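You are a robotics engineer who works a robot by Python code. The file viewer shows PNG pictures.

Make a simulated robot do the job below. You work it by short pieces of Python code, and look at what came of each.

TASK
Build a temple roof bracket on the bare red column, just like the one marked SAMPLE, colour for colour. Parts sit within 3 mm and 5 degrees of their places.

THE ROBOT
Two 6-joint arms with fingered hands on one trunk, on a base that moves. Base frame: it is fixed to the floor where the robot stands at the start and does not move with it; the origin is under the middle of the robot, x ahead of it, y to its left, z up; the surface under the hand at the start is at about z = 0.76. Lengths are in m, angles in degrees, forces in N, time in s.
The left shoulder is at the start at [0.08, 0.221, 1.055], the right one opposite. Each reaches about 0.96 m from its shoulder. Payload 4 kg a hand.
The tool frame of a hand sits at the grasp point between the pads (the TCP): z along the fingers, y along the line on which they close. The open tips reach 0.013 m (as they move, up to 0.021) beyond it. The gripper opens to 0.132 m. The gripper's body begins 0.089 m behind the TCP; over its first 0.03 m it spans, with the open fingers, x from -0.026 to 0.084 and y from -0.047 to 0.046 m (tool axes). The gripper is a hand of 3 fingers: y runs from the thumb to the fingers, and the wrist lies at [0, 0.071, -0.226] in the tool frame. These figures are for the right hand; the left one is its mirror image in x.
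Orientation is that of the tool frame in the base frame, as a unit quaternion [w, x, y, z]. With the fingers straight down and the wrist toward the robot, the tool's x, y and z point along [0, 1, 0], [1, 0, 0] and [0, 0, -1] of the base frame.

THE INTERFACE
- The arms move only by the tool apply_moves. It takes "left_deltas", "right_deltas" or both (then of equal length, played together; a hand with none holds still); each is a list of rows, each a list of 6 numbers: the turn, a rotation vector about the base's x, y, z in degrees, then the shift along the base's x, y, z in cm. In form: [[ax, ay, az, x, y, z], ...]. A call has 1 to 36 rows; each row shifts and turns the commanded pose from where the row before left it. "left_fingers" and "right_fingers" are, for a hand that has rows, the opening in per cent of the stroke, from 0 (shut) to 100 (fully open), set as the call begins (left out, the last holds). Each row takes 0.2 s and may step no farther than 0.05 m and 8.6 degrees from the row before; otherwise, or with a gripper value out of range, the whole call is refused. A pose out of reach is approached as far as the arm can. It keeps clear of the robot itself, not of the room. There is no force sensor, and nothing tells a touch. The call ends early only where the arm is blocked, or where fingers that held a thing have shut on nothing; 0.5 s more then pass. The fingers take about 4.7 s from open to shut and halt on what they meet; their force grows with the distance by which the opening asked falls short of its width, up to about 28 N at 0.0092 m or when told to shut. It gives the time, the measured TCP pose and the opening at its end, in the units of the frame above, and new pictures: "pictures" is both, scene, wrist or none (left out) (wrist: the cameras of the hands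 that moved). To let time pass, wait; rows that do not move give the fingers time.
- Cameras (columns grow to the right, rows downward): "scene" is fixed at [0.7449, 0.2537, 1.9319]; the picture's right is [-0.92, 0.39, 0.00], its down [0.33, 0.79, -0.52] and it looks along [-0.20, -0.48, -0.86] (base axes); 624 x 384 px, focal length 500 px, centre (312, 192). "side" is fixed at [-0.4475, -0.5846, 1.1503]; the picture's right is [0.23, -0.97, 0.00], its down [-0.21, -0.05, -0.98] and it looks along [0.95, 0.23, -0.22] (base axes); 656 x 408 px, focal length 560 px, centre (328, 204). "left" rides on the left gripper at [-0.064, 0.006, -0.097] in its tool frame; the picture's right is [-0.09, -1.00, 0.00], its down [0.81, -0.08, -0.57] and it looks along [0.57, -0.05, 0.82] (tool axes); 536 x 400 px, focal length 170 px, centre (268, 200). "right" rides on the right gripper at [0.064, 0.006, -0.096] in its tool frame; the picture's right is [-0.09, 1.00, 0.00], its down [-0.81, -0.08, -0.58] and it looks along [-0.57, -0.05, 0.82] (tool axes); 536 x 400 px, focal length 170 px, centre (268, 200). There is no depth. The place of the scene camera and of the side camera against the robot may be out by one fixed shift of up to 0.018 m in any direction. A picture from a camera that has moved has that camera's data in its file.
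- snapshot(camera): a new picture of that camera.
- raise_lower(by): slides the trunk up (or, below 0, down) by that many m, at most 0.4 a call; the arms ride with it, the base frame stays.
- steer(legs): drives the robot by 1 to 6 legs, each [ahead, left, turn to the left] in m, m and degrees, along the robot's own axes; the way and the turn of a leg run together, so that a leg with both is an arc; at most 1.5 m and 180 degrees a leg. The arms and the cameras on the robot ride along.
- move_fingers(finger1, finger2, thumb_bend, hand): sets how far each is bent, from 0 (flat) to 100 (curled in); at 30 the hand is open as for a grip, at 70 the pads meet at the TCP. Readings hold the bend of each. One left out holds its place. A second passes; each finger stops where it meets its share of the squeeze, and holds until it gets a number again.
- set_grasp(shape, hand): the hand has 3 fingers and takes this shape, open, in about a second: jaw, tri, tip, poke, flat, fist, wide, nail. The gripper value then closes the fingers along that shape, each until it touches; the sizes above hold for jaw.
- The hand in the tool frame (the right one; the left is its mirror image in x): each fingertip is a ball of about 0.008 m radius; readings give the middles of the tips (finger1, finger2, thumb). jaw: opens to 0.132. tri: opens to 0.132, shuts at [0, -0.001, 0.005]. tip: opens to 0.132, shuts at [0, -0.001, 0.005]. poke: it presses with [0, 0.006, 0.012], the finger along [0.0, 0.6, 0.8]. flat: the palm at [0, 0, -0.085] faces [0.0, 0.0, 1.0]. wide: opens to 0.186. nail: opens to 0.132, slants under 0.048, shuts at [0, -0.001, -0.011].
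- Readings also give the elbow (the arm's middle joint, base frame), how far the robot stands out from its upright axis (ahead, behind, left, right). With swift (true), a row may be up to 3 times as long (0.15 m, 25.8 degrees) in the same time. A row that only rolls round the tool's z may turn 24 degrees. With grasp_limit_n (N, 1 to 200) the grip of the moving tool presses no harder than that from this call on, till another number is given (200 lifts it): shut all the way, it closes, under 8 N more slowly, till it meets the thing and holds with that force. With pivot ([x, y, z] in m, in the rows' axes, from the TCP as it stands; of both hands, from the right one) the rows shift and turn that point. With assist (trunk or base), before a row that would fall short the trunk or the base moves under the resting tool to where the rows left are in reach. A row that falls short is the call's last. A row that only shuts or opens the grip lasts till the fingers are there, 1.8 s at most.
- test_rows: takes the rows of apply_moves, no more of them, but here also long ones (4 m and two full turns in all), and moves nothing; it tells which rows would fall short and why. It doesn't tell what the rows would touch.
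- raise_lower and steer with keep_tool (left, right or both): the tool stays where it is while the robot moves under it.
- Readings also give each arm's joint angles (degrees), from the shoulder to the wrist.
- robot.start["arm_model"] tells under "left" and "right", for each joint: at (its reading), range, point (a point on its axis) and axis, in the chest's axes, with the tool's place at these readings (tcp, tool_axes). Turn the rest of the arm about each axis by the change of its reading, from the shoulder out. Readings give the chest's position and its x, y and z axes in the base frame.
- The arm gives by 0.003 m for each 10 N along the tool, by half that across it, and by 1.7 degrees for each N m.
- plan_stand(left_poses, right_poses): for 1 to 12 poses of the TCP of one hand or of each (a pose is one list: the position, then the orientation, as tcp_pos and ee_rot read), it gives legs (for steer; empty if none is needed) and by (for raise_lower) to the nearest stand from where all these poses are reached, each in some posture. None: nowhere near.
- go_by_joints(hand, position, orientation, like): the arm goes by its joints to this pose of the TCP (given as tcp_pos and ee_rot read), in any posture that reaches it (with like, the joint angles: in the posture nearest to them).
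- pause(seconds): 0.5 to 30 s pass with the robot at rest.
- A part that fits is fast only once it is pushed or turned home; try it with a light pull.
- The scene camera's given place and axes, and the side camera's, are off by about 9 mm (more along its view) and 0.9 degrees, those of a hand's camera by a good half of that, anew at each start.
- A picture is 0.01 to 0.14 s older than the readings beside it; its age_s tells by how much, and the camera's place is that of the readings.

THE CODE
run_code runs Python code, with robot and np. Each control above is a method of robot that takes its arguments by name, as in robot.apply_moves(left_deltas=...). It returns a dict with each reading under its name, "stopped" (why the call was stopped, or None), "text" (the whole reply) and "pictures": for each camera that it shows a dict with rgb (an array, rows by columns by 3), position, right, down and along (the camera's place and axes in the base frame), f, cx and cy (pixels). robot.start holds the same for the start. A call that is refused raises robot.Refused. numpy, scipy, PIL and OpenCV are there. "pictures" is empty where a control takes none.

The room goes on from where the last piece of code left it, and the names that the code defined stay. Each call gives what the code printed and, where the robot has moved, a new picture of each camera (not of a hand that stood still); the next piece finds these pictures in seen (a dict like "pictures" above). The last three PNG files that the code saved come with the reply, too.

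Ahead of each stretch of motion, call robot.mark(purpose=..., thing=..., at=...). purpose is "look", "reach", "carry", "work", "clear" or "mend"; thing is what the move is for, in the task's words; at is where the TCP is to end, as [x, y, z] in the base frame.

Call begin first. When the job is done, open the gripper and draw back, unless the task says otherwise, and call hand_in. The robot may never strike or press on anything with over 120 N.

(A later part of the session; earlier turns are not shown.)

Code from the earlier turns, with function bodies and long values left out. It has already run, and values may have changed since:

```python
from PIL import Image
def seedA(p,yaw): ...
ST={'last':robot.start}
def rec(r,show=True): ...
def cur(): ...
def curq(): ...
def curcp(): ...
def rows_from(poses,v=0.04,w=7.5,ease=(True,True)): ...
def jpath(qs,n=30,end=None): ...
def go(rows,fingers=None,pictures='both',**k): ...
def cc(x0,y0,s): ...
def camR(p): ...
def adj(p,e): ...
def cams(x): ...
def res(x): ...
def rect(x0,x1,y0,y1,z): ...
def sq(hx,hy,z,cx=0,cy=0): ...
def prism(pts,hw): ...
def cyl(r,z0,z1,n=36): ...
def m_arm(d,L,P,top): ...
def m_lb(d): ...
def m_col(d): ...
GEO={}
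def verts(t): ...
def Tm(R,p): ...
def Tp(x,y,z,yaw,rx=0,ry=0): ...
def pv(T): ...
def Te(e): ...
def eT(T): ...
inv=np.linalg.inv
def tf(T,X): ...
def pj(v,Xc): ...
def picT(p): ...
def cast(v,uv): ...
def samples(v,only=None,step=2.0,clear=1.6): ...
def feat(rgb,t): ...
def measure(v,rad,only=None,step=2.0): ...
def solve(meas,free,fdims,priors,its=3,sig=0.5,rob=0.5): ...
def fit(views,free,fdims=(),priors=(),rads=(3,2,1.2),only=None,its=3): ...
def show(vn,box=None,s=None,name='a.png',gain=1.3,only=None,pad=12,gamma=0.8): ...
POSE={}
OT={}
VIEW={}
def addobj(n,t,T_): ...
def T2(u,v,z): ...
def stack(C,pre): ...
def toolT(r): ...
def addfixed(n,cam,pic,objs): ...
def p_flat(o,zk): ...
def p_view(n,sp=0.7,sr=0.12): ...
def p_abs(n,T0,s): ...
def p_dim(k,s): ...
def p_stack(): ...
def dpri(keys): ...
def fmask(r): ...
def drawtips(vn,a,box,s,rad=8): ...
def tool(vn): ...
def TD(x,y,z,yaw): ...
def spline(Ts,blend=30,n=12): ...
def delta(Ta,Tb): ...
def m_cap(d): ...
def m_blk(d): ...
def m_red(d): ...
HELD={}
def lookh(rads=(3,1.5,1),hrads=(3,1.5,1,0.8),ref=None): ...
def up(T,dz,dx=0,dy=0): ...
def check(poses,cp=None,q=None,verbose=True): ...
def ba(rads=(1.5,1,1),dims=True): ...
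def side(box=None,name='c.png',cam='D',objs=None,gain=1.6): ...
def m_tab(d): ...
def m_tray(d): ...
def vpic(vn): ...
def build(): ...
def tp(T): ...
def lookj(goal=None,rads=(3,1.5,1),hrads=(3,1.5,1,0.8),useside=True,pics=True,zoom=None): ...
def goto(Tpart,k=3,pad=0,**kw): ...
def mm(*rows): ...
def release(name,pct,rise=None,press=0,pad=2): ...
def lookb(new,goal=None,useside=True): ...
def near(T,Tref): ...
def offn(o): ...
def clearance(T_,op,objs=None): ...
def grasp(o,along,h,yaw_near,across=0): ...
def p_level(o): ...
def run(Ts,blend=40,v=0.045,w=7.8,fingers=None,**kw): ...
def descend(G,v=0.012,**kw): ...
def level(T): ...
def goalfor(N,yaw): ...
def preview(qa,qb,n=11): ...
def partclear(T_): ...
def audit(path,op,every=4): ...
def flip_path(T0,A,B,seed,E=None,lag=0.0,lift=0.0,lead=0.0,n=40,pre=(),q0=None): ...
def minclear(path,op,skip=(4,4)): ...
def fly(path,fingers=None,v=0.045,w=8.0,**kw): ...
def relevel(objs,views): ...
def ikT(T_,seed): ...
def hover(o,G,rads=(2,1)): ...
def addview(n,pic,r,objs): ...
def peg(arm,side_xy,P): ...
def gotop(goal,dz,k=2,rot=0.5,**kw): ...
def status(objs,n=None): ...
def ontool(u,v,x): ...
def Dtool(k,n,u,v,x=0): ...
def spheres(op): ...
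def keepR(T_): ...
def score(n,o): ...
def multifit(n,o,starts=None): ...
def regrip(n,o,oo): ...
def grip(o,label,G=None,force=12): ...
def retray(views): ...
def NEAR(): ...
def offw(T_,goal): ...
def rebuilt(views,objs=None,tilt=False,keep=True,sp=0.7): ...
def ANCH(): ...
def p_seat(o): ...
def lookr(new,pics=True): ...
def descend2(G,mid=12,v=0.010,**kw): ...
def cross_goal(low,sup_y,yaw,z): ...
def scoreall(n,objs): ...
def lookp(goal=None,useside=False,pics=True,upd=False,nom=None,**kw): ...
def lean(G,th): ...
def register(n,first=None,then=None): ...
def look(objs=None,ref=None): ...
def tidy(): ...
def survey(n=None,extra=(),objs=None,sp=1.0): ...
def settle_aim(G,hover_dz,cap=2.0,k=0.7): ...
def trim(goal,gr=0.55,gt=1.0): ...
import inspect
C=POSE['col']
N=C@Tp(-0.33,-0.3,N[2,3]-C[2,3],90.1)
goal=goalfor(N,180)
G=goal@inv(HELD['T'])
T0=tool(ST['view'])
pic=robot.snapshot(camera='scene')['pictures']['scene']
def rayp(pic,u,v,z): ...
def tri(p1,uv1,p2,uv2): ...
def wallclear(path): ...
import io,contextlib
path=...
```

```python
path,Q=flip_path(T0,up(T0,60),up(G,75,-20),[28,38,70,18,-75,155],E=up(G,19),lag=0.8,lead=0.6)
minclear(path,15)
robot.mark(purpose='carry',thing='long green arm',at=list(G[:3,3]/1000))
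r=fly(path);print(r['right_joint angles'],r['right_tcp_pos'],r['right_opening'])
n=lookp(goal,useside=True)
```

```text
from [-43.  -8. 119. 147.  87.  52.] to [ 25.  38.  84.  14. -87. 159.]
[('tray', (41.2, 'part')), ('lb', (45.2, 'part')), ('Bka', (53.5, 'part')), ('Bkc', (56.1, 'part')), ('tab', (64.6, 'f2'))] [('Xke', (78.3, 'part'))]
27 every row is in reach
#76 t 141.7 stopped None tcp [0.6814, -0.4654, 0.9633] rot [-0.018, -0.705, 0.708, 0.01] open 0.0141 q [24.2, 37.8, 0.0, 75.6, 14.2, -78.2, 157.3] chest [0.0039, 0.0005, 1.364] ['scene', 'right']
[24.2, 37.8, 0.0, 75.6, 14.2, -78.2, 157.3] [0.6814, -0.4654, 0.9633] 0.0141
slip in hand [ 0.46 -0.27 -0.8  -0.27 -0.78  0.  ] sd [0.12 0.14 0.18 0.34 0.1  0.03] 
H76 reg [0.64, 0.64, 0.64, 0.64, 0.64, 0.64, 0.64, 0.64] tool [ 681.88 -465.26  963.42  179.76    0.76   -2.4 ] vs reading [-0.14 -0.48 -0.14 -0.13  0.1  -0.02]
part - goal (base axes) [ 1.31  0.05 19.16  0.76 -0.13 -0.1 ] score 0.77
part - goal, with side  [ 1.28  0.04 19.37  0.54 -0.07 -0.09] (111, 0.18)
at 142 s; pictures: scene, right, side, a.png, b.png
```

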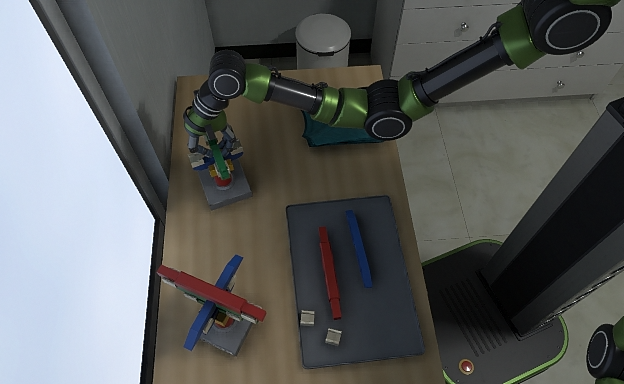

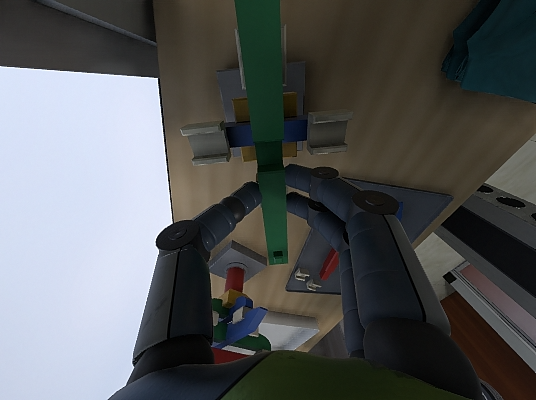

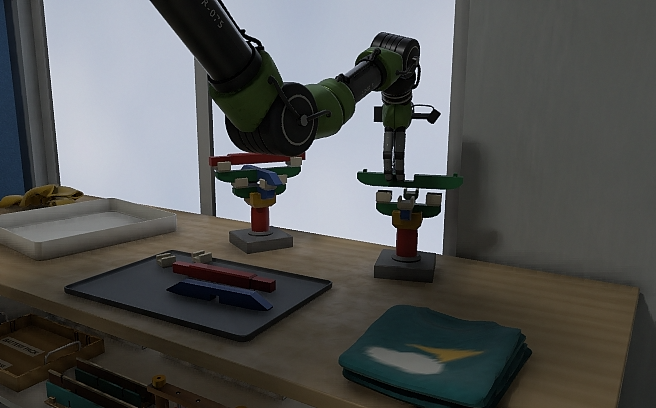

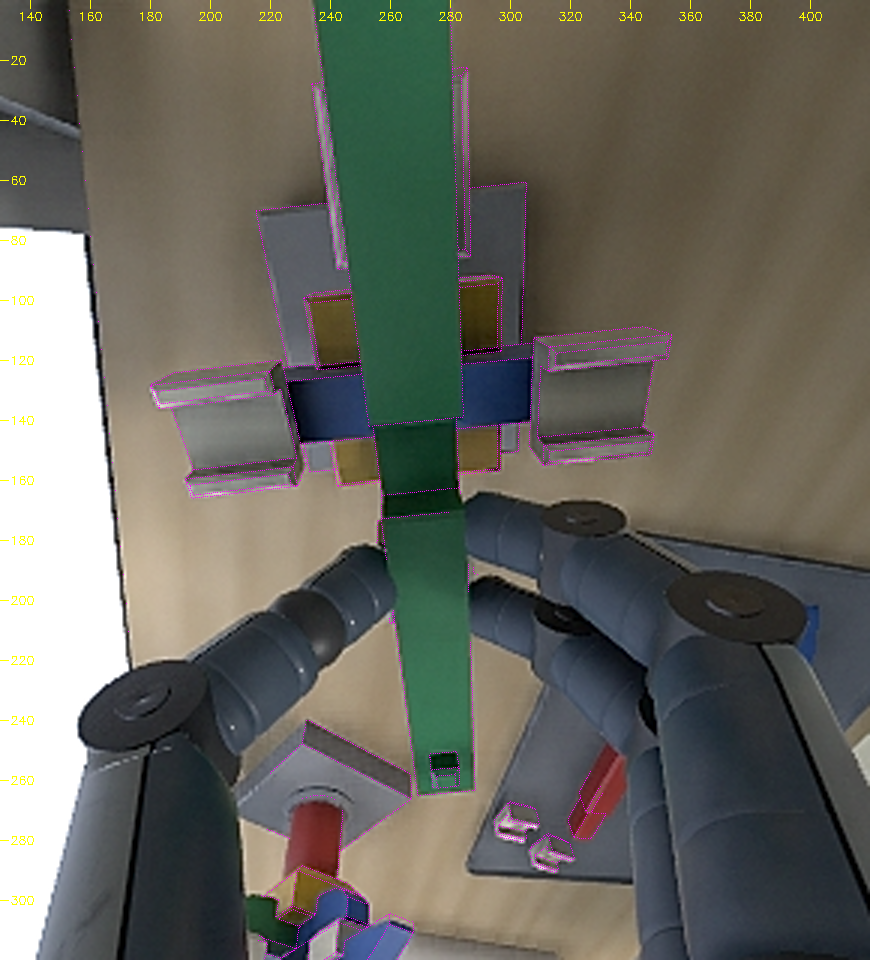

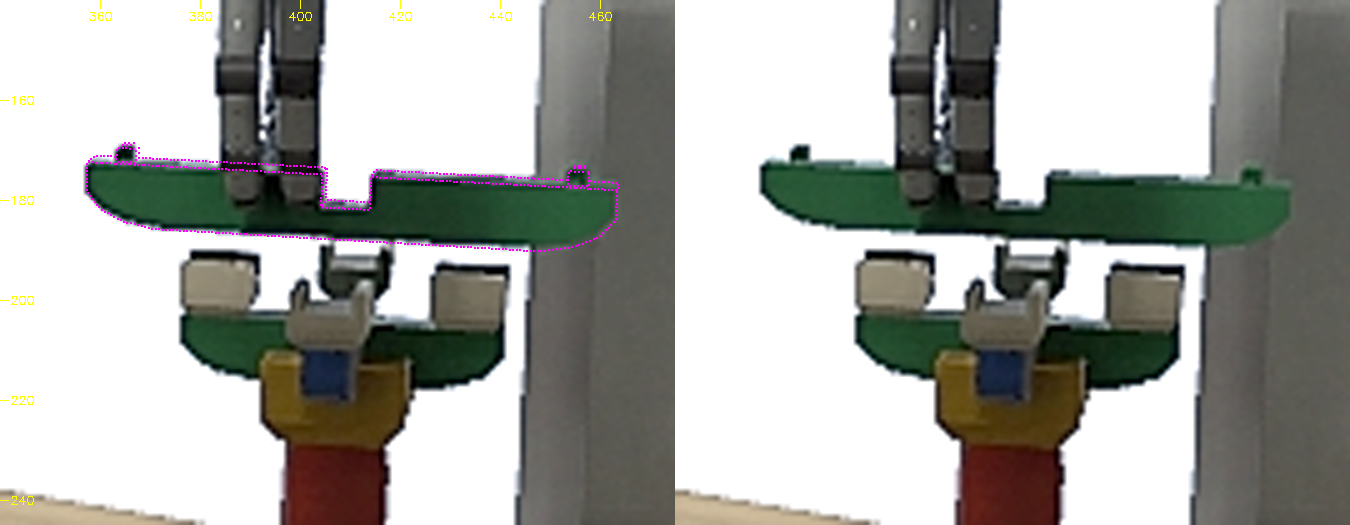

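```python
go([[-0.2,0,0.03,-0.025,0,-0.42]]*2);n=lookp(goal,useside=True);status(['Bka','Bkb','Bkc','Bkd'])
```

```text
#77 t 142.5 stopped None tcp [0.6817, -0.4657, 0.9563] rot [-0.018, -0.705, 0.708, 0.01] open 0.0133 q [24.2, 37.4, 0.0, 74.8, 14.3, -77.1, 157.0] chest [0.0039, 0.0005, 1.364] ['scene', 'right']
slip in hand [-0.22 -0.07 -0.02  1.83 -0.1   0.11] sd [0.12 0.15 0.18 0.35 0.1  0.03] 
H77 reg [0.61, 0.61, 0.61, 0.61, 0.61, 0.61, 0.58, 0.61] tool [ 681.81 -465.46  955.32  179.77    0.76   -2.4 ] vs reading [-0.26 -0.15  0.97 -0.13  0.11 -0.03]
part - goal (base axes) [ 1.28 -0.39 11.21  0.66  1.76  0.03] score 0.68
part - goal, with side  [ 1.22 -0.2  10.96  0.63  1.85  0.03] (113, 0.25)
   Bka moved [-0.22  0.03 -0.01  0.03  0.38  0.87]
   Bkb moved [-0.11 -0.13 -0.03 -0.21  0.38 -1.14]
   Bkc moved [ 0.32 -0.04  0.03  0.08  0.17 -0.15]
   Bkd moved [-0.08 -0.1   0.   -0.14 -0.24 -0.14]
at 142 s; pictures: scene, right, side, a.png, b.png
```

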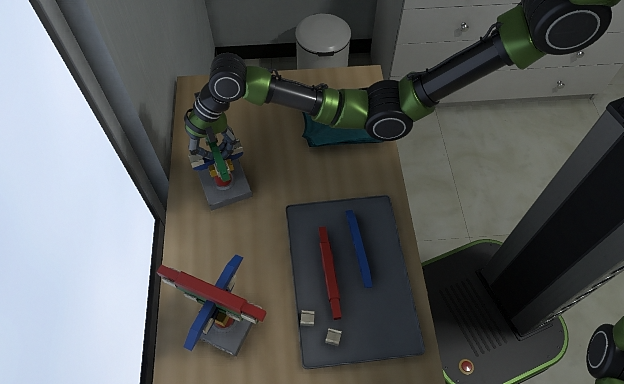

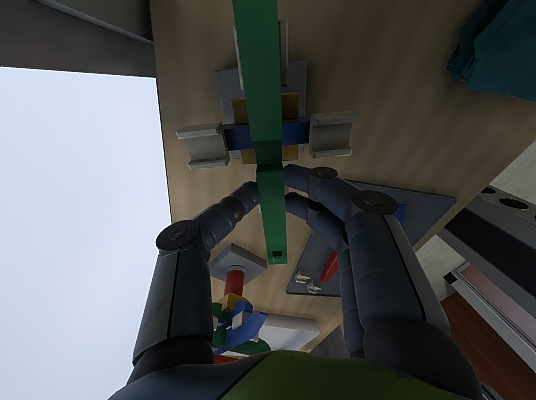

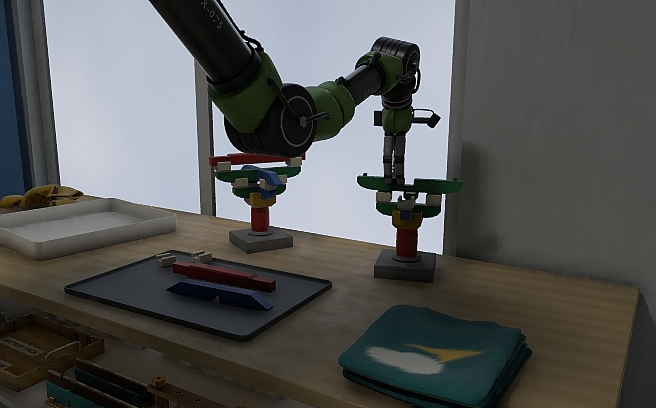

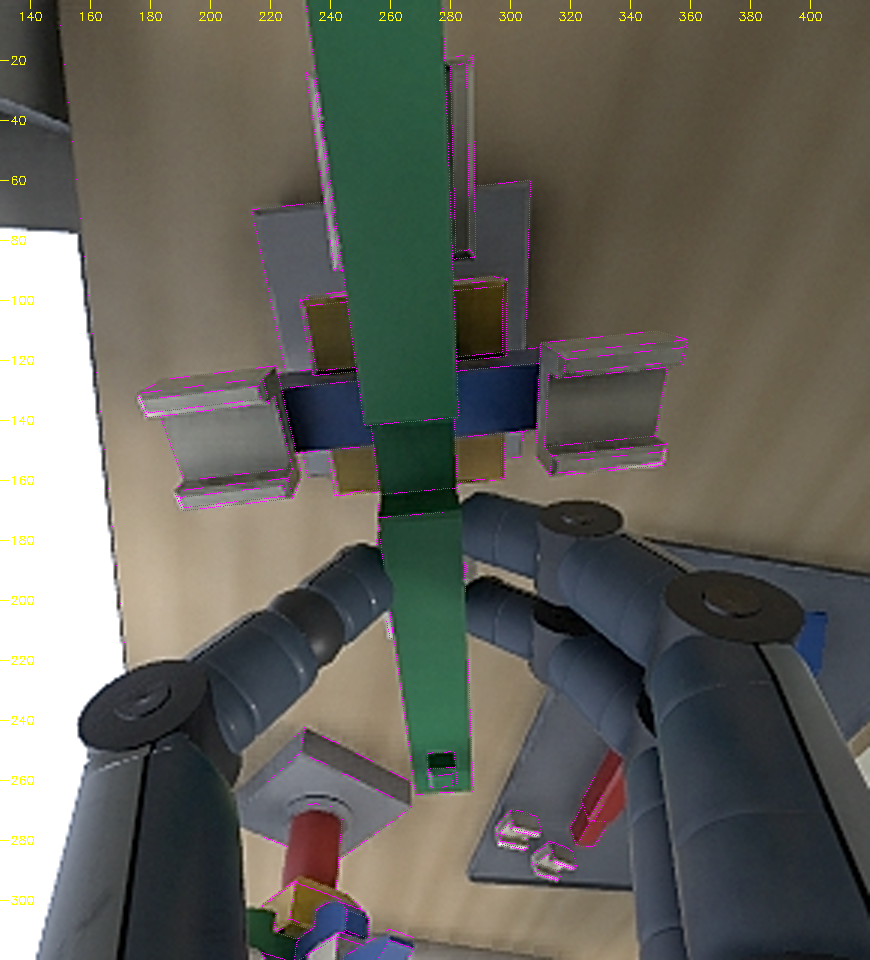

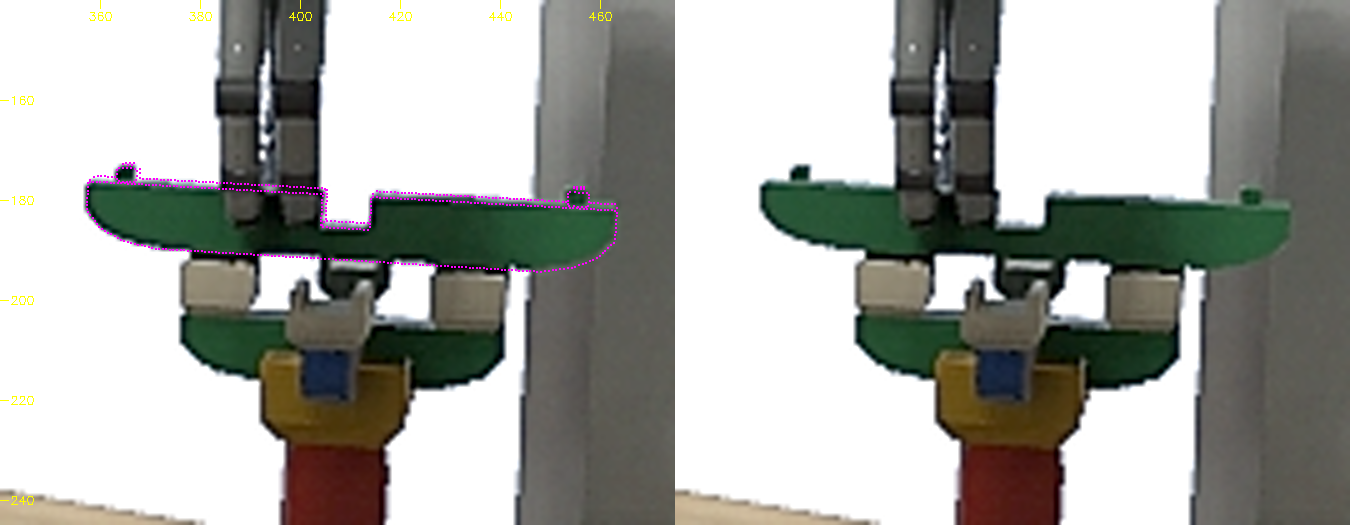

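```python
gotop(up(goal,0,0.25,0),9.6,k=2,rot=0.6);n=lookp(goal,useside=True);print(ST['last']['right_fingertips'])
```

```text
step [-0.38 -1.11 -0.03 -1.44  0.36 -1.54]
#78 t 143.3 stopped None tcp [0.6801, -0.4642, 0.952] rot [-0.015, -0.706, 0.708, -0.001] open 0.0133 q [24.1, 36.2, 0.0, 76.6, 14.1, -76.3, 156.9] chest [0.0038, 0.0004, 1.364] ['scene', 'right']
slip in hand [-0.03 -0.01 -0.05 -0.06 -0.17 -0.01] sd [0.12 0.15 0.17 0.36 0.1  0.03] 
H78 reg [0.62, 0.62, 0.62, 0.62, 0.62, 0.62, 0.61, 0.62] tool [ 680.18 -464.28  953.86  179.72    1.37   -1.29] vs reading [ 0.12 -0.05 -1.86 -0.16  0.07  0.1 ]
part - goal (base axes) [ 0.08  0.65  9.79  0.18  0.67 -0.02] score 0.76
part - goal, with side  [ 0.04  0.73  9.77  0.05  0.78 -0.02] (109, 0.3)
[[0.0122, 0.0137, 0.0047], [-0.0119, 0.0149, 0.0042], [-0.001, -0.0154, 0.0044]]
at 143 s; pictures: scene, side, a.png, b.png
```

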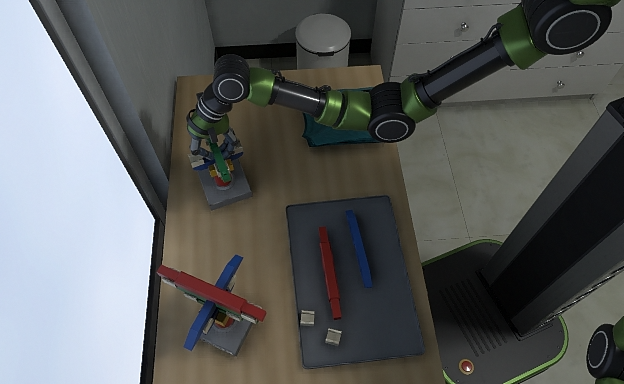

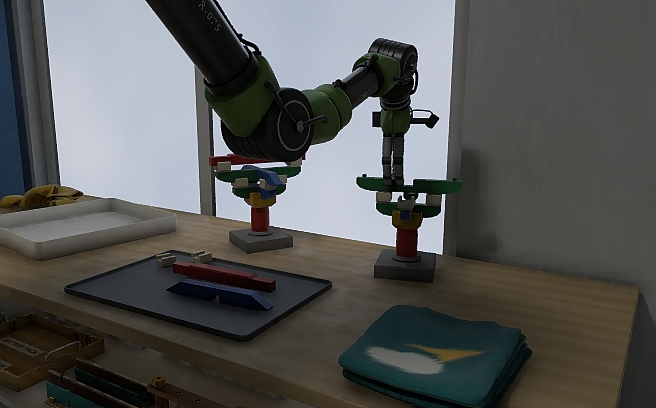

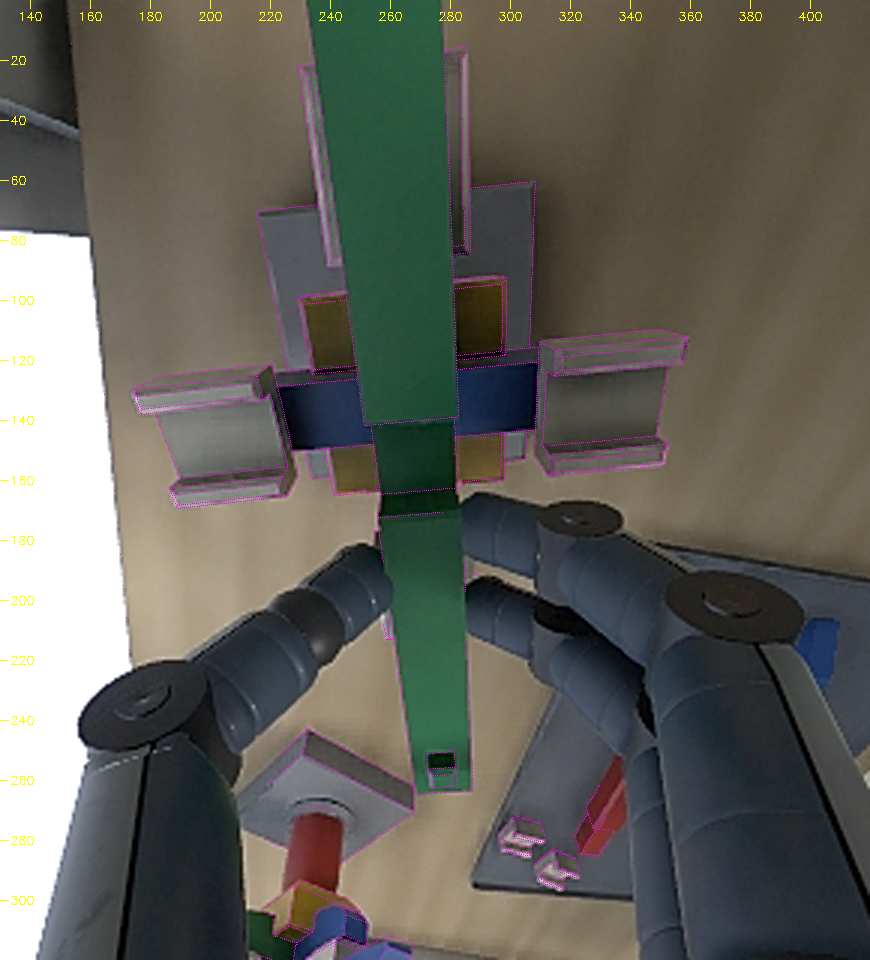

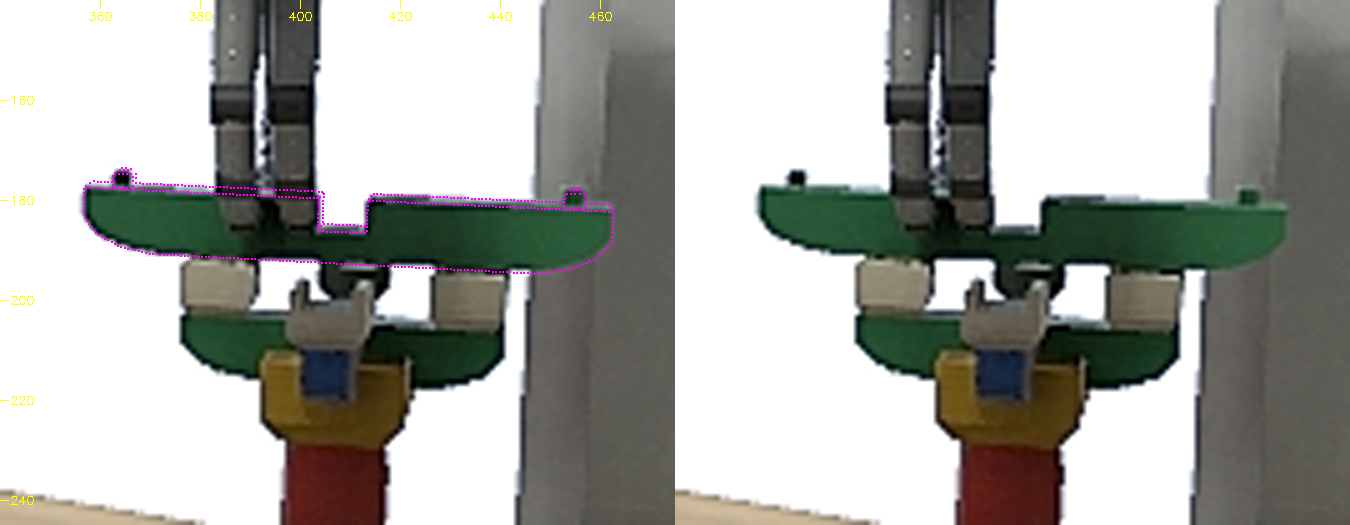

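```python
go(mm((0,-0.25,-2.4),(0,-0.15,-3),(0,0,-2.8)));n=lookp(goal,useside=True);status(['Bka','Bkb','Bkc','Bkd'])
```

```text
#79 t 144.3 stopped None tcp [0.6799, -0.4645, 0.9452] rot [-0.015, -0.706, 0.708, -0.001] open 0.0133 q [24.2, 35.8, 0.0, 75.8, 14.2, -75.2, 156.4] chest [0.0038, 0.0005, 1.364] ['scene', 'right']
slip in hand [-0.02 -0.07 -0.04 -0.13 -0.16  0.02] sd [0.12 0.16 0.18 0.38 0.11 0.03] 
H79 reg [0.62, 0.55, 0.62, 0.62, 0.62, 0.62, 0.43, 0.62] tool [ 679.85 -465.33  945.48  179.74    1.44   -1.26] vs reading [ 0.84  0.06 -0.26 -0.13  0.14  0.08]
part - goal (base axes) [-0.2  -0.38  1.39  0.14  0.62  0.02] score 0.71
part - goal, with side  [-0.24 -0.36  1.47 -0.04  0.69  0.01] (91, 0.22)
   Bka moved [ 0.01 -0.62 -0.09 -0.04  0.68  0.05]
   Bkb moved [ 0.17  0.04 -0.    0.16 -0.19 -0.83]
   Bkc moved [ 0.33  0.   -0.1   0.05  0.01 -0.12]
   Bkd moved [-0.08 -0.09 -0.01 -0.   -0.   -0.14]
at 144 s; pictures: scene, right, side, a.png, b.png
```

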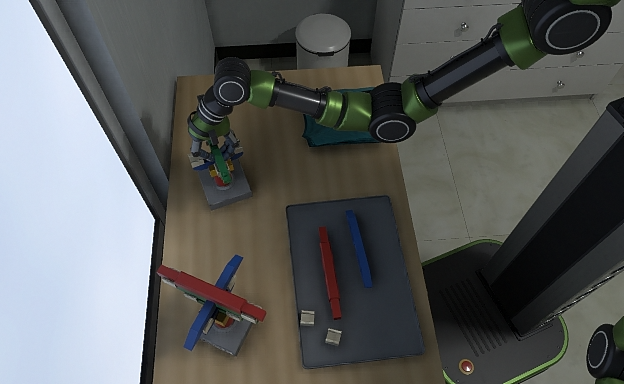

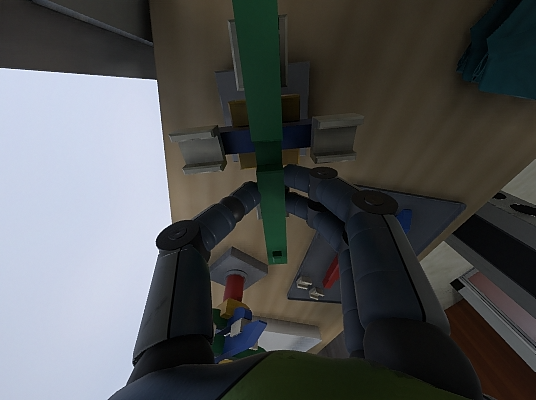

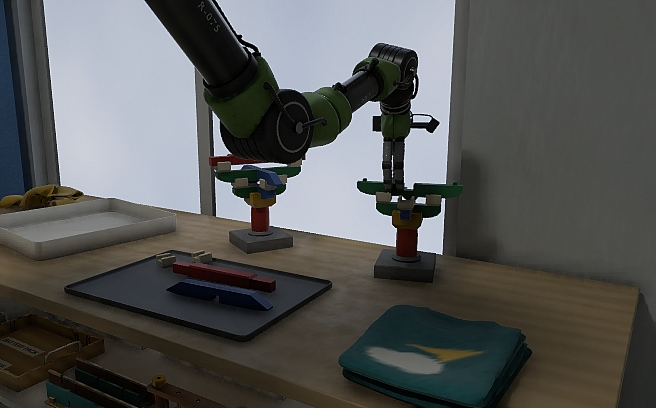

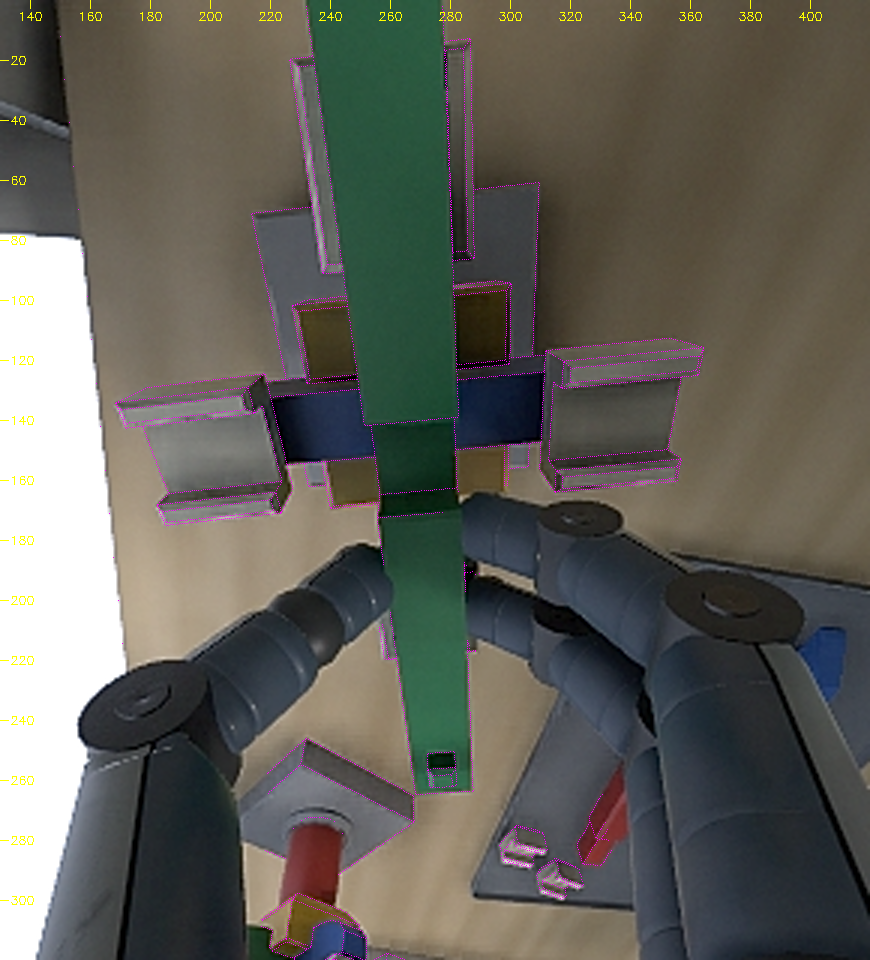

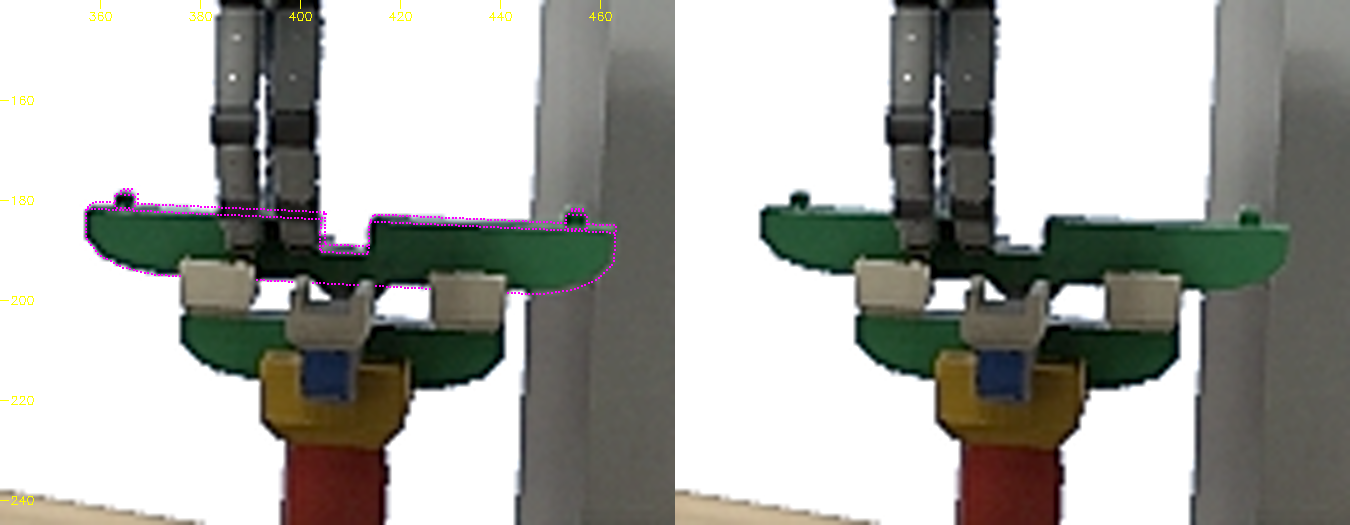

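```python
go(mm((0.15,0.35,-1.3)));n=lookp(goal,useside=True,pics=False)
```

```text
#80 t 144.9 stopped None tcp [0.6804, -0.4631, 0.9434] rot [-0.015, -0.706, 0.708, -0.001] open 0.0133 q [24.1, 35.7, 0.0, 75.7, 14.2, -75.0, 156.5] chest [0.0038, 0.0005, 1.364] ['scene', 'right']
slip in hand [-0.05  0.04 -0.05  0.05 -0.14 -0.03] sd [0.12 0.16 0.18 0.37 0.11 0.03] 
H80 reg [0.61, 0.42, 0.61, 0.61, 0.61, 0.61, 0.42, 0.61] tool [ 680.35 -464.27  944.36  179.73    1.43   -1.23] vs reading [ 1.19  0.06 -0.93 -0.1   0.13  0.09]
part - goal (base axes) [ 0.24  0.65  0.33  0.11  0.7  -0.03] score 0.73
part - goal, with side  [ 0.17  0.74  0.24 -0.    0.84 -0.03] (91, 0.27)
at 145 s; pictures: scene, side
```

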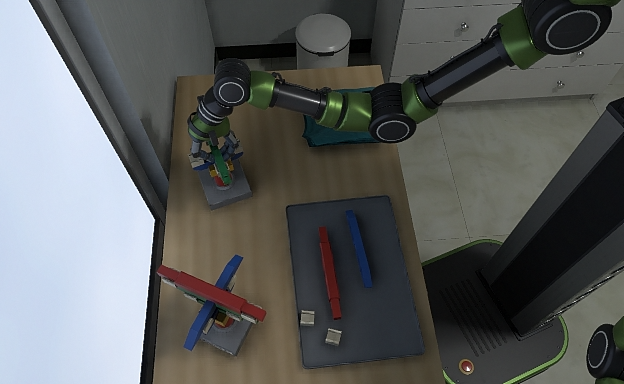

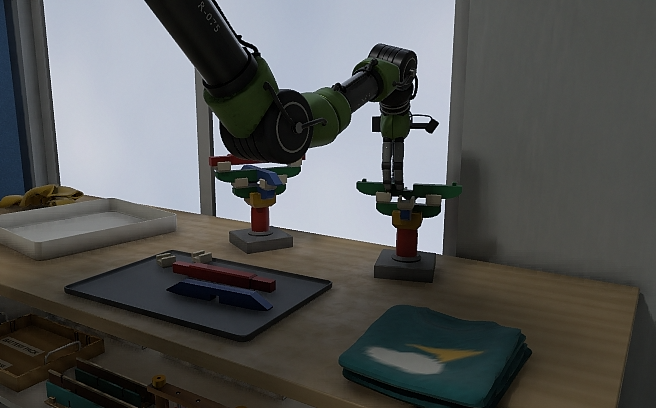

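```python
release('Blg',23,rise=36,pad=1);n=lookr('Blg')
```

```text
#81 t 147.2 stopped None tcp [0.6805, -0.4654, 0.9802] rot [-0.016, -0.705, 0.709, -0.002] open 0.0301 q [24.1, 37.8, 0.0, 78.3, 13.9, -79.6, 157.6] chest [0.0038, 0.0005, 1.364] ['scene', 'right']
H81 reg [0.65, 0.65, 0.65, 0.65, 0.65, 0.65, 0.64, 0.65] tool [ 681.9  -465.32  980.68  179.73    1.49   -1.22] vs reading [-0.07 -1.39 -0.51 -0.08  0.03 -0.07]
   Bcap off nominal [-0.12 -0.36  0.    0.02 -0.01 -0.41] change [-0.14 -0.38  0.02 -0.41] sd [0.16 0.13 0.26]
   Bsg off nominal [-0.24 -0.26 -0.02  0.01 -0.01  0.01] change [-0.01 -0.1   0.    0.01] sd [0.26 0.29 1.13]
   Bkb off nominal [-0.26 -0.14 -0.01  0.01 -0.   -1.  ] change [-0.06 -0.09  0.01 -0.02] sd [0.13 0.11 0.23]
   Bka off nominal [ 0.11 -0.28 -0.03  0.01 -0.01 -0.45] change [-0.01 -0.01 -0.01 -0.33] sd [0.18 0.15 0.61]
   Bsb off nominal [ 0.39 -0.    0.    0.01 -0.   -0.13] change [ 0.02 -0.09 -0.   -0.02] sd [0.3  0.11 0.14]
   Bkc off nominal [ 0.22 -0.4   0.    0.01 -0.    0.84] change [-0.04 -0.09 -0.   -0.02] sd [0.12 0.11 0.3 ]
   Bkd off nominal [ 0.43  0.2  -0.01  0.01 -0.01 -0.23] change [-0.07 -0.09  0.   -0.01] sd [0.12 0.11 0.29]
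   Blg off nominal [-0.12  1.35 -0.09  0.01 -0.    0.02] change [-0.06  0.08 -0.01  0.  ] sd [0.13 0.1  0.04]
  scores {'Bcap': 0.27, 'Bsg': 0.0, 'Bkb': 0.88, 'Bka': 0.46, 'Bsb': 0.77, 'Bkc': 0.65, 'Bkd': 0.65, 'Blg': 0.6}
free fit Blg [-0.23  1.42 -0.23  0.06  0.26  0.02] sd [0.12 0.2  0.14 0.46 0.11 0.04]
at 147 s; pictures: scene, right, side, a.png, b.png
```

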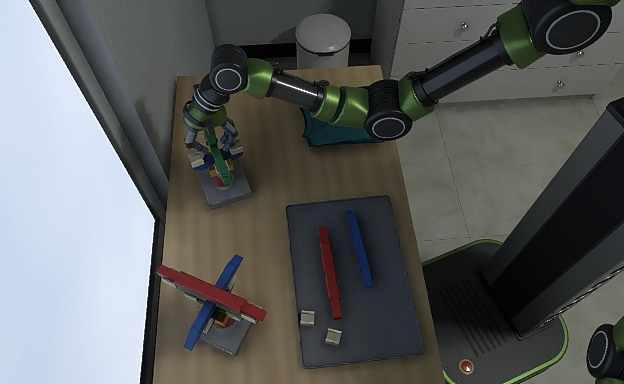

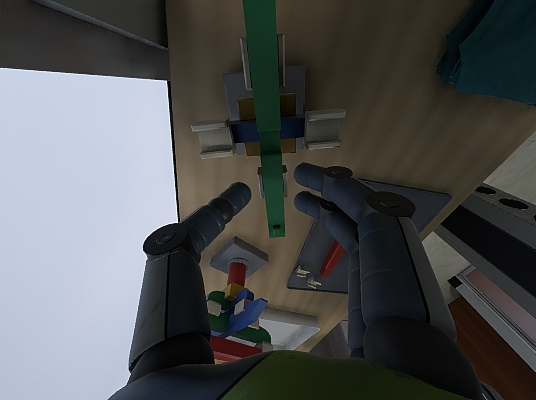

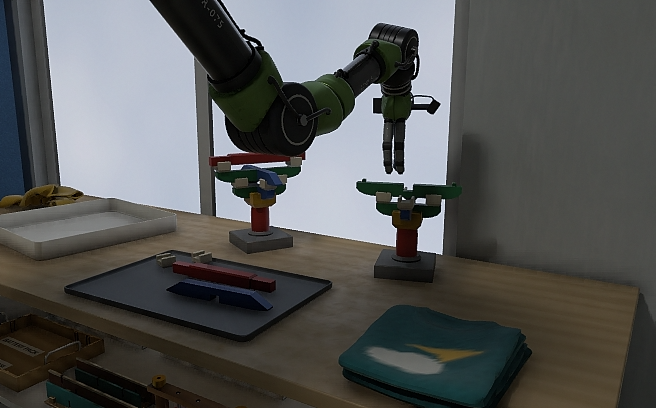

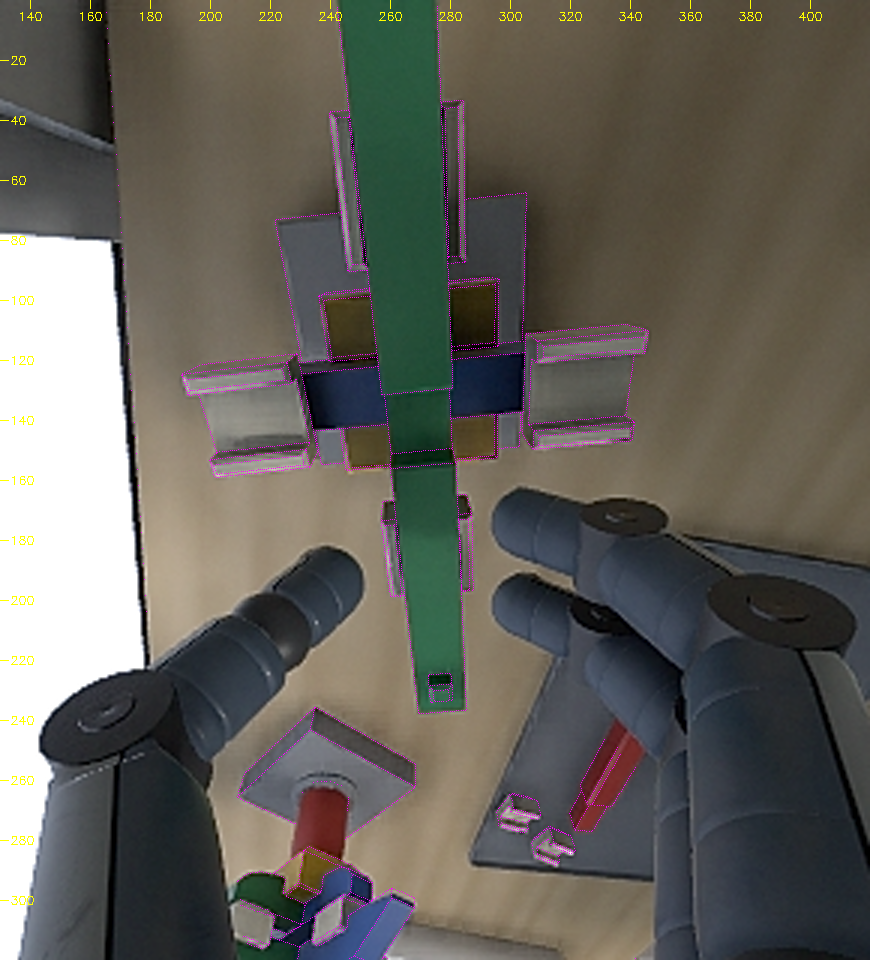

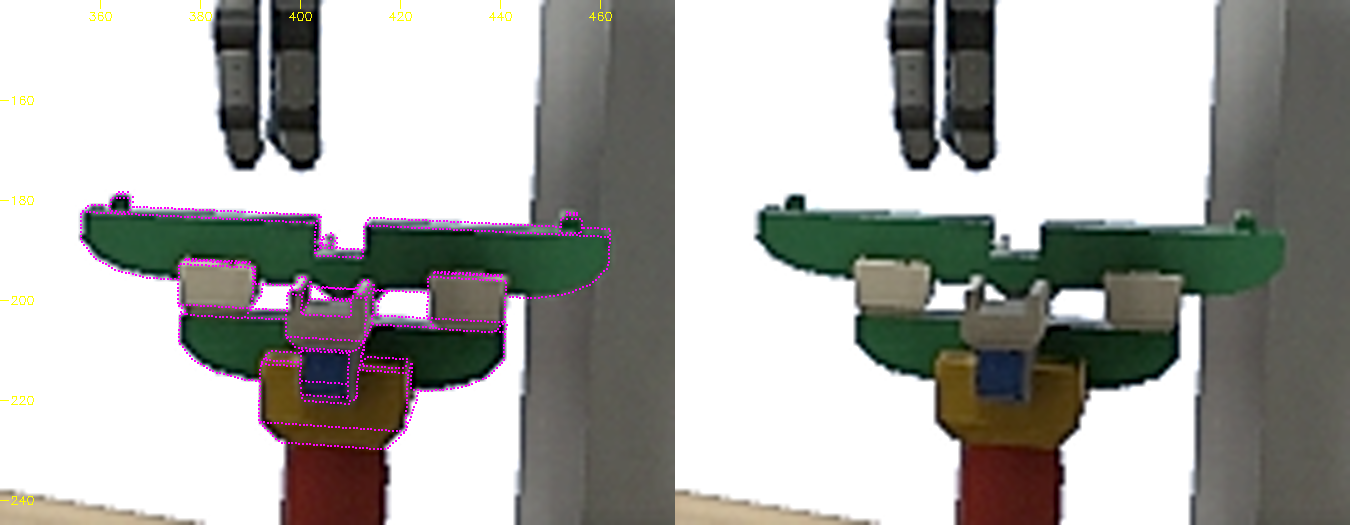

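```python
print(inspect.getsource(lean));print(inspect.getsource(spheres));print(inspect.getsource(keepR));print(seedA)
T0=tool(ST['view'])
for o,y in (('k5',-118),('k6',-128)):
    for ac in (0,2,-2):
        G=grasp(o,0,15,y,ac);print(o,ac,tp(G).round(1),ikT(G,curq()),ikT(G,seedA));print('   ',clearance(G,36))
    print(tf(inv(POSE[o]),tf(POSE['red'],np.array([[118,9,0],[118,-9,0],[74,-13,0]]))).round(1), tf(inv(G),tf(POSE['red'],np.array([[118,9,19.5],[118,-9,19.5],[74,-13,23]]))).round(1))
for v in ['H73','H74','H75']:
    if v in VIEW: print(v,score(v,'k5'),score(v,'k6'),score(v,'red'))
```

```text
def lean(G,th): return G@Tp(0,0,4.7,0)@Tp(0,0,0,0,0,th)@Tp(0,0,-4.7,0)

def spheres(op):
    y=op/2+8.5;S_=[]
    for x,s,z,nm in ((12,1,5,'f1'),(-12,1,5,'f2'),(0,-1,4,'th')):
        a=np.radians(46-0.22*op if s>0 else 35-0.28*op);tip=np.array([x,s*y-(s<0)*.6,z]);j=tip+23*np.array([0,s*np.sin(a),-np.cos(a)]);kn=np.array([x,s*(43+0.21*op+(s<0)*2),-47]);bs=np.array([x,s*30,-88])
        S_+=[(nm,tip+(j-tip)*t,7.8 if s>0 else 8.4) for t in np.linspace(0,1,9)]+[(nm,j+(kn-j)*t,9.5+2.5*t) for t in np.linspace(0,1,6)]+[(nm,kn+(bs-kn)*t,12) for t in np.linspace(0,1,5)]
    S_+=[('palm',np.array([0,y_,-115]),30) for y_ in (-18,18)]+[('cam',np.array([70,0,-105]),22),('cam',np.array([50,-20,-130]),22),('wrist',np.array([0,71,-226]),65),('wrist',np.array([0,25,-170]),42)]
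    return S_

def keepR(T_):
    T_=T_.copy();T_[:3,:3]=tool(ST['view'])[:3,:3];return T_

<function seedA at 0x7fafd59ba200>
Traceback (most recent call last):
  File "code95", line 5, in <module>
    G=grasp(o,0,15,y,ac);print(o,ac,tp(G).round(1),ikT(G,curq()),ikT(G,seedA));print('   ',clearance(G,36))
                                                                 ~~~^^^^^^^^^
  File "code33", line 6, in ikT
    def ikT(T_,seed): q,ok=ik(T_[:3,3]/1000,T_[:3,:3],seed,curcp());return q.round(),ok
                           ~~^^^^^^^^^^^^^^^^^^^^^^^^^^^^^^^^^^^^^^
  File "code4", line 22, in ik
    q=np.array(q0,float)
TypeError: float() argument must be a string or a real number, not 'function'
at 147 s; pictures: none, as the robot has not moved
```

```python
for o,y in (('k5',-118),('k6',-128)):
    for ac in (0,2,-2):
        G=grasp(o,0,15,y,ac);print(o,ac,tp(G).round(1),ikT(G,curq()));print('   ',clearance(G,36))
    G=grasp(o,0,15,y);print(tf(inv(G),tf(POSE['red'],np.array([[118,9,19.5],[118,-9,19.5],[74,-13,23]]))).round(1))
for v in ['H73','H74','H75']:
    if v in VIEW: print(v,score(v,'k5'),score(v,'k6'),score(v,'red'))
import cv2
def plan(objs,Gs,op,c,half=110,name='a.png',s=4):
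    im=np.full((2*half*s,2*half*s,3),255,np.uint8);P=lambda p:(int((half-(p[1]-c[1]))*s),int((half-(p[0]-c[0]))*s))
    for o in objs:
        for sol in GEO[OT[o]]['sol']:
            h=cv2.convexHull(np.array([P(p) for p in tf(POSE[o],sol)],np.int32));cv2.polylines(im,[h],True,(0,0,0),1)
        cv2.putText(im,o,P(POSE[o][:3,3]),0,0.5,(200,0,0))
    for G in Gs:
        for nm,p,r_ in spheres(op):
            if p[2]>-8: cv2.circle(im,P(tf(G,p)),int(r_*s),(0,0,255),1)
    Image.fromarray(im).save(name)
plan(['k5','k6','red','tray','lb'],[grasp('k5',0,15,-118),grasp('k6',0,15,-128)],36,(585,-35))
```

```text
k5 0 [ 616.7  -65.6  784.6 -118.     0.     0. ] (array([-10.,  20.,  73.,  32., -69., 123.]), True)
    {'k5': (3.6, 'th'), 'tray': (7.5, 'f1'), 'tab': (11.4, 'f2'), 'Xlg': (25.4, 'cam'), 'red': (27.1, 'f2')}
k5 2 [ 617.6  -63.9  784.6 -118.     0.     0. ] (array([-11.,  21.,  73.,  32., -69., 124.]), True)
    {'k5': (1.6, 'f2'), 'tray': (7.5, 'f1'), 'tab': (11.4, 'f2'), 'Xlg': (24.2, 'cam'), 'red': (27.6, 'f2')}
k5 -2 [ 615.8  -67.4  784.6 -118.     0.     0. ] (array([-10.,  20.,  73.,  33., -70., 123.]), True)
    {'k5': (1.6, 'th'), 'tray': (7.5, 'f1'), 'tab': (11.4, 'f2'), 'Xlg': (26.6, 'cam'), 'red': (26.7, 'f2')}
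[[-78.7   8.4  -0. ]
 [-61.2   4.3  -0. ]
 [-47.2  46.2  -3.6]]
k6 0 [ 579.    -3.1  784.6 -128.6   -0.     0. ] (array([-20.,  16.,  80.,  22., -62., 144.]), True)
    {'red': (0.8, 'f1'), 'k6': (3.6, 'th'), 'tray': (7.6, 'f1'), 'tab': (11.4, 'f2'), 'k5': (32.8, 'f1')}
k6 2 [ 580.3   -1.5  784.6 -128.6   -0.     0. ] (array([-20.,  16.,  80.,  22., -62., 144.]), True)
    {'k6': (1.6, 'f2'), 'red': (2.2, 'f1'), 'tray': (7.6, 'f1'), 'tab': (11.4, 'f2'), 'k5': (32.4, 'f1')}
k6 -2 [ 577.8   -4.6  784.6 -128.6   -0.     0. ] (array([-20.,  15.,  81.,  22., -62., 144.]), True)
    {'red': (-0.8, 'f1'), 'k6': (1.6, 'th'), 'tray': (7.6, 'f1'), 'tab': (11.4, 'f2'), 'k5': (33.2, 'f1')}
[[-7.3 48.1 -0. ]
 [ 9.1 40.8 -0. ]
 [30.5 79.5 -3.6]]
H73 0.5360389471911422 0.5589404295594411 0.7274292000686713
H74 0.3984800358160017 0.5884119489127134 0.7422427635835848
H75 0.44279515245434525 0.6058240630321278 0.6913241682570568
at 147 s; pictures: a.png
```

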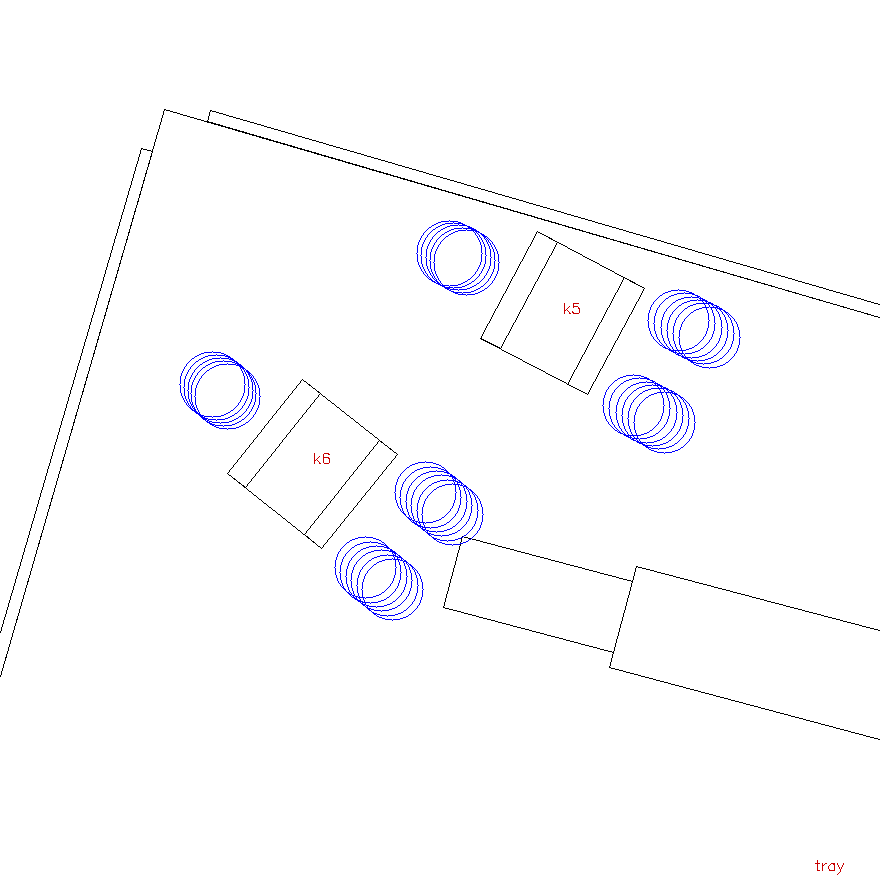

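```python
G=grasp('k5',0,15.5,-118);H=up(G,23)
for via in [[TD(600,-300,950,205),TD(590,-100,835,238)],[TD(590,-280,930,210),TD(592,-90,825,240)],[TD(575,-170,870,228)],[TD(565,-150,860,230)]]:
    W=[T0]+via+[H];path=spline(W,60);minclear(path,36,(0,0));check(path);print(len(rows_from(path,v=0.045,w=7.8)))
```

```text
[('Blg', (4.4, 'th')), ('k5', (11.8, 'th')), ('Xke', (20.8, 'cam')), ('Xred', (24.7, 'cam')), ('Xlg', (25.1, 'cam'))] [('Xke', (20.8, 'cam'))]
bad 0 of 56 min [-10.  14.  77.  14. -88. 126.] max [ 24.  38. 103.  32. -73. 158.] end [-10.  20.  77.  32. -73. 126.]
13
[('Blg', (-0.8, 'th')), ('k5', (11.4, 'th')), ('Xke', (20.8, 'cam')), ('Xred', (24.7, 'cam')), ('Xlg', (25.1, 'cam'))] [('Xke', (20.8, 'cam'))]
bad 0 of 56 min [-10.  14.  77.  14. -88. 126.] max [ 24.  38. 102.  32. -73. 158.] end [-10.  20.  77.  32. -73. 126.]
13
[('Blg', (-5.1, 'th')), ('k5', (11.8, 'th')), ('Xke', (20.8, 'cam')), ('Bka', (24.7, 'th')), ('Xred', (24.7, 'cam'))] [('Xke', (20.8, 'cam'))]
bad 0 of 34 min [-10.  13.  77.  14. -84. 126.] max [ 24.  38.  99.  32. -73. 158.] end [-10.  20.  77.  32. -73. 126.]
12
[('Blg', (-4.8, 'th')), ('k5', (11.5, 'th')), ('Xke', (20.8, 'cam')), ('Bka', (24.5, 'th')), ('Xred', (24.7, 'cam'))] [('Xke', (20.8, 'cam'))]
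bad 0 of 34 min [-10.  12.  77.  14. -84. 126.] max [ 24.  38. 100.  32. -73. 158.] end [-10.  20.  77.  32. -73. 126.]
13
at 147 s; pictures: none, as the robot has not moved
```

```python
W=[T0,TD(635,-410,1002,188),TD(570,-150,860,230),H];path=spline(W,70);minclear(path,36,(3,0));check(path);print(len(rows_from(path,v=0.045,w=7.8)))
for p,R in path[::4]: print((p*1000).round(),list(clearance(Tm(R,p*1000),36).items())[:3])
```

```text
[('k5', (11.6, 'th')), ('Xke', (20.8, 'cam')), ('Xred', (24.7, 'cam')), ('Xlg', (25.1, 'cam')), ('tray', (25.4, 'f1'))] [('Xke', (20.8, 'cam'))]
bad 0 of 56 min [-10.  12.  77.  14. -89. 126.] max [ 24.  38. 102.  32. -73. 158.] end [-10.  20.  77.  32. -73. 126.]
13
[ 682. -465.  981.] [('Blg', (27.1, 'f2')), ('Bka', (41.1, 'f2')), ('Bkd', (41.4, 'f1'))]
[ 673. -455.  985.] [('Blg', (28.0, 'th')), ('Bka', (43.7, 'th')), ('Bkd', (45.1, 'f1'))]
[ 665. -445.  988.] [('Blg', (30.5, 'th')), ('Bka', (47.5, 'th')), ('Bkd', (51.0, 'f1'))]
[ 654. -432.  993.] [('Blg', (35.1, 'th')), ('Bka', (52.8, 'th')), ('Bkd', (59.6, 'f1'))]
[ 639. -406.  992.] [('Blg', (29.3, 'th')), ('Bka', (56.6, 'th')), ('Bkd', (74.2, 'f1'))]
[ 626. -371.  980.] [('Blg', (34.5, 'th')), ('Bka', (72.2, 'th')), ('Bsg', (88.7, 'th'))]
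[ 614. -325.  955.] [('Blg', (71.3, 'th')), ('Bka', (104.4, 'f1')), ('Xlb', (110.8, 'th'))]
[ 601. -274.  928.] [('Xlb', (71.9, 'th')), ('Blg', (86.1, 'cam')), ('Xkd', (117.6, 'th'))]
[ 588. -223.  900.] [('Xlb', (69.1, 'th')), ('Xkd', (99.7, 'th')), ('red', (106.8, 'f2'))]
[ 580. -179.  875.] [('Xlb', (68.6, 'cam')), ('red', (78.1, 'f2')), ('tray', (90.4, 'th'))]
[ 581. -141.  854.] [('Xlb', (54.3, 'cam')), ('red', (55.7, 'f2')), ('k5', (65.9, 'th'))]
[ 593. -108.  834.] [('k5', (34.1, 'th')), ('red', (40.3, 'f2')), ('tray', (52.9, 'th'))]
[602. -92. 825.] [('k5', (24.7, 'th')), ('red', (37.3, 'f2')), ('tray', (43.1, 'th'))]
[610. -77. 815.] [('k5', (14.8, 'th')), ('Xke', (29.5, 'cam')), ('tray', (33.4, 'th'))]
at 147 s; pictures: none, as the robot has not moved
```

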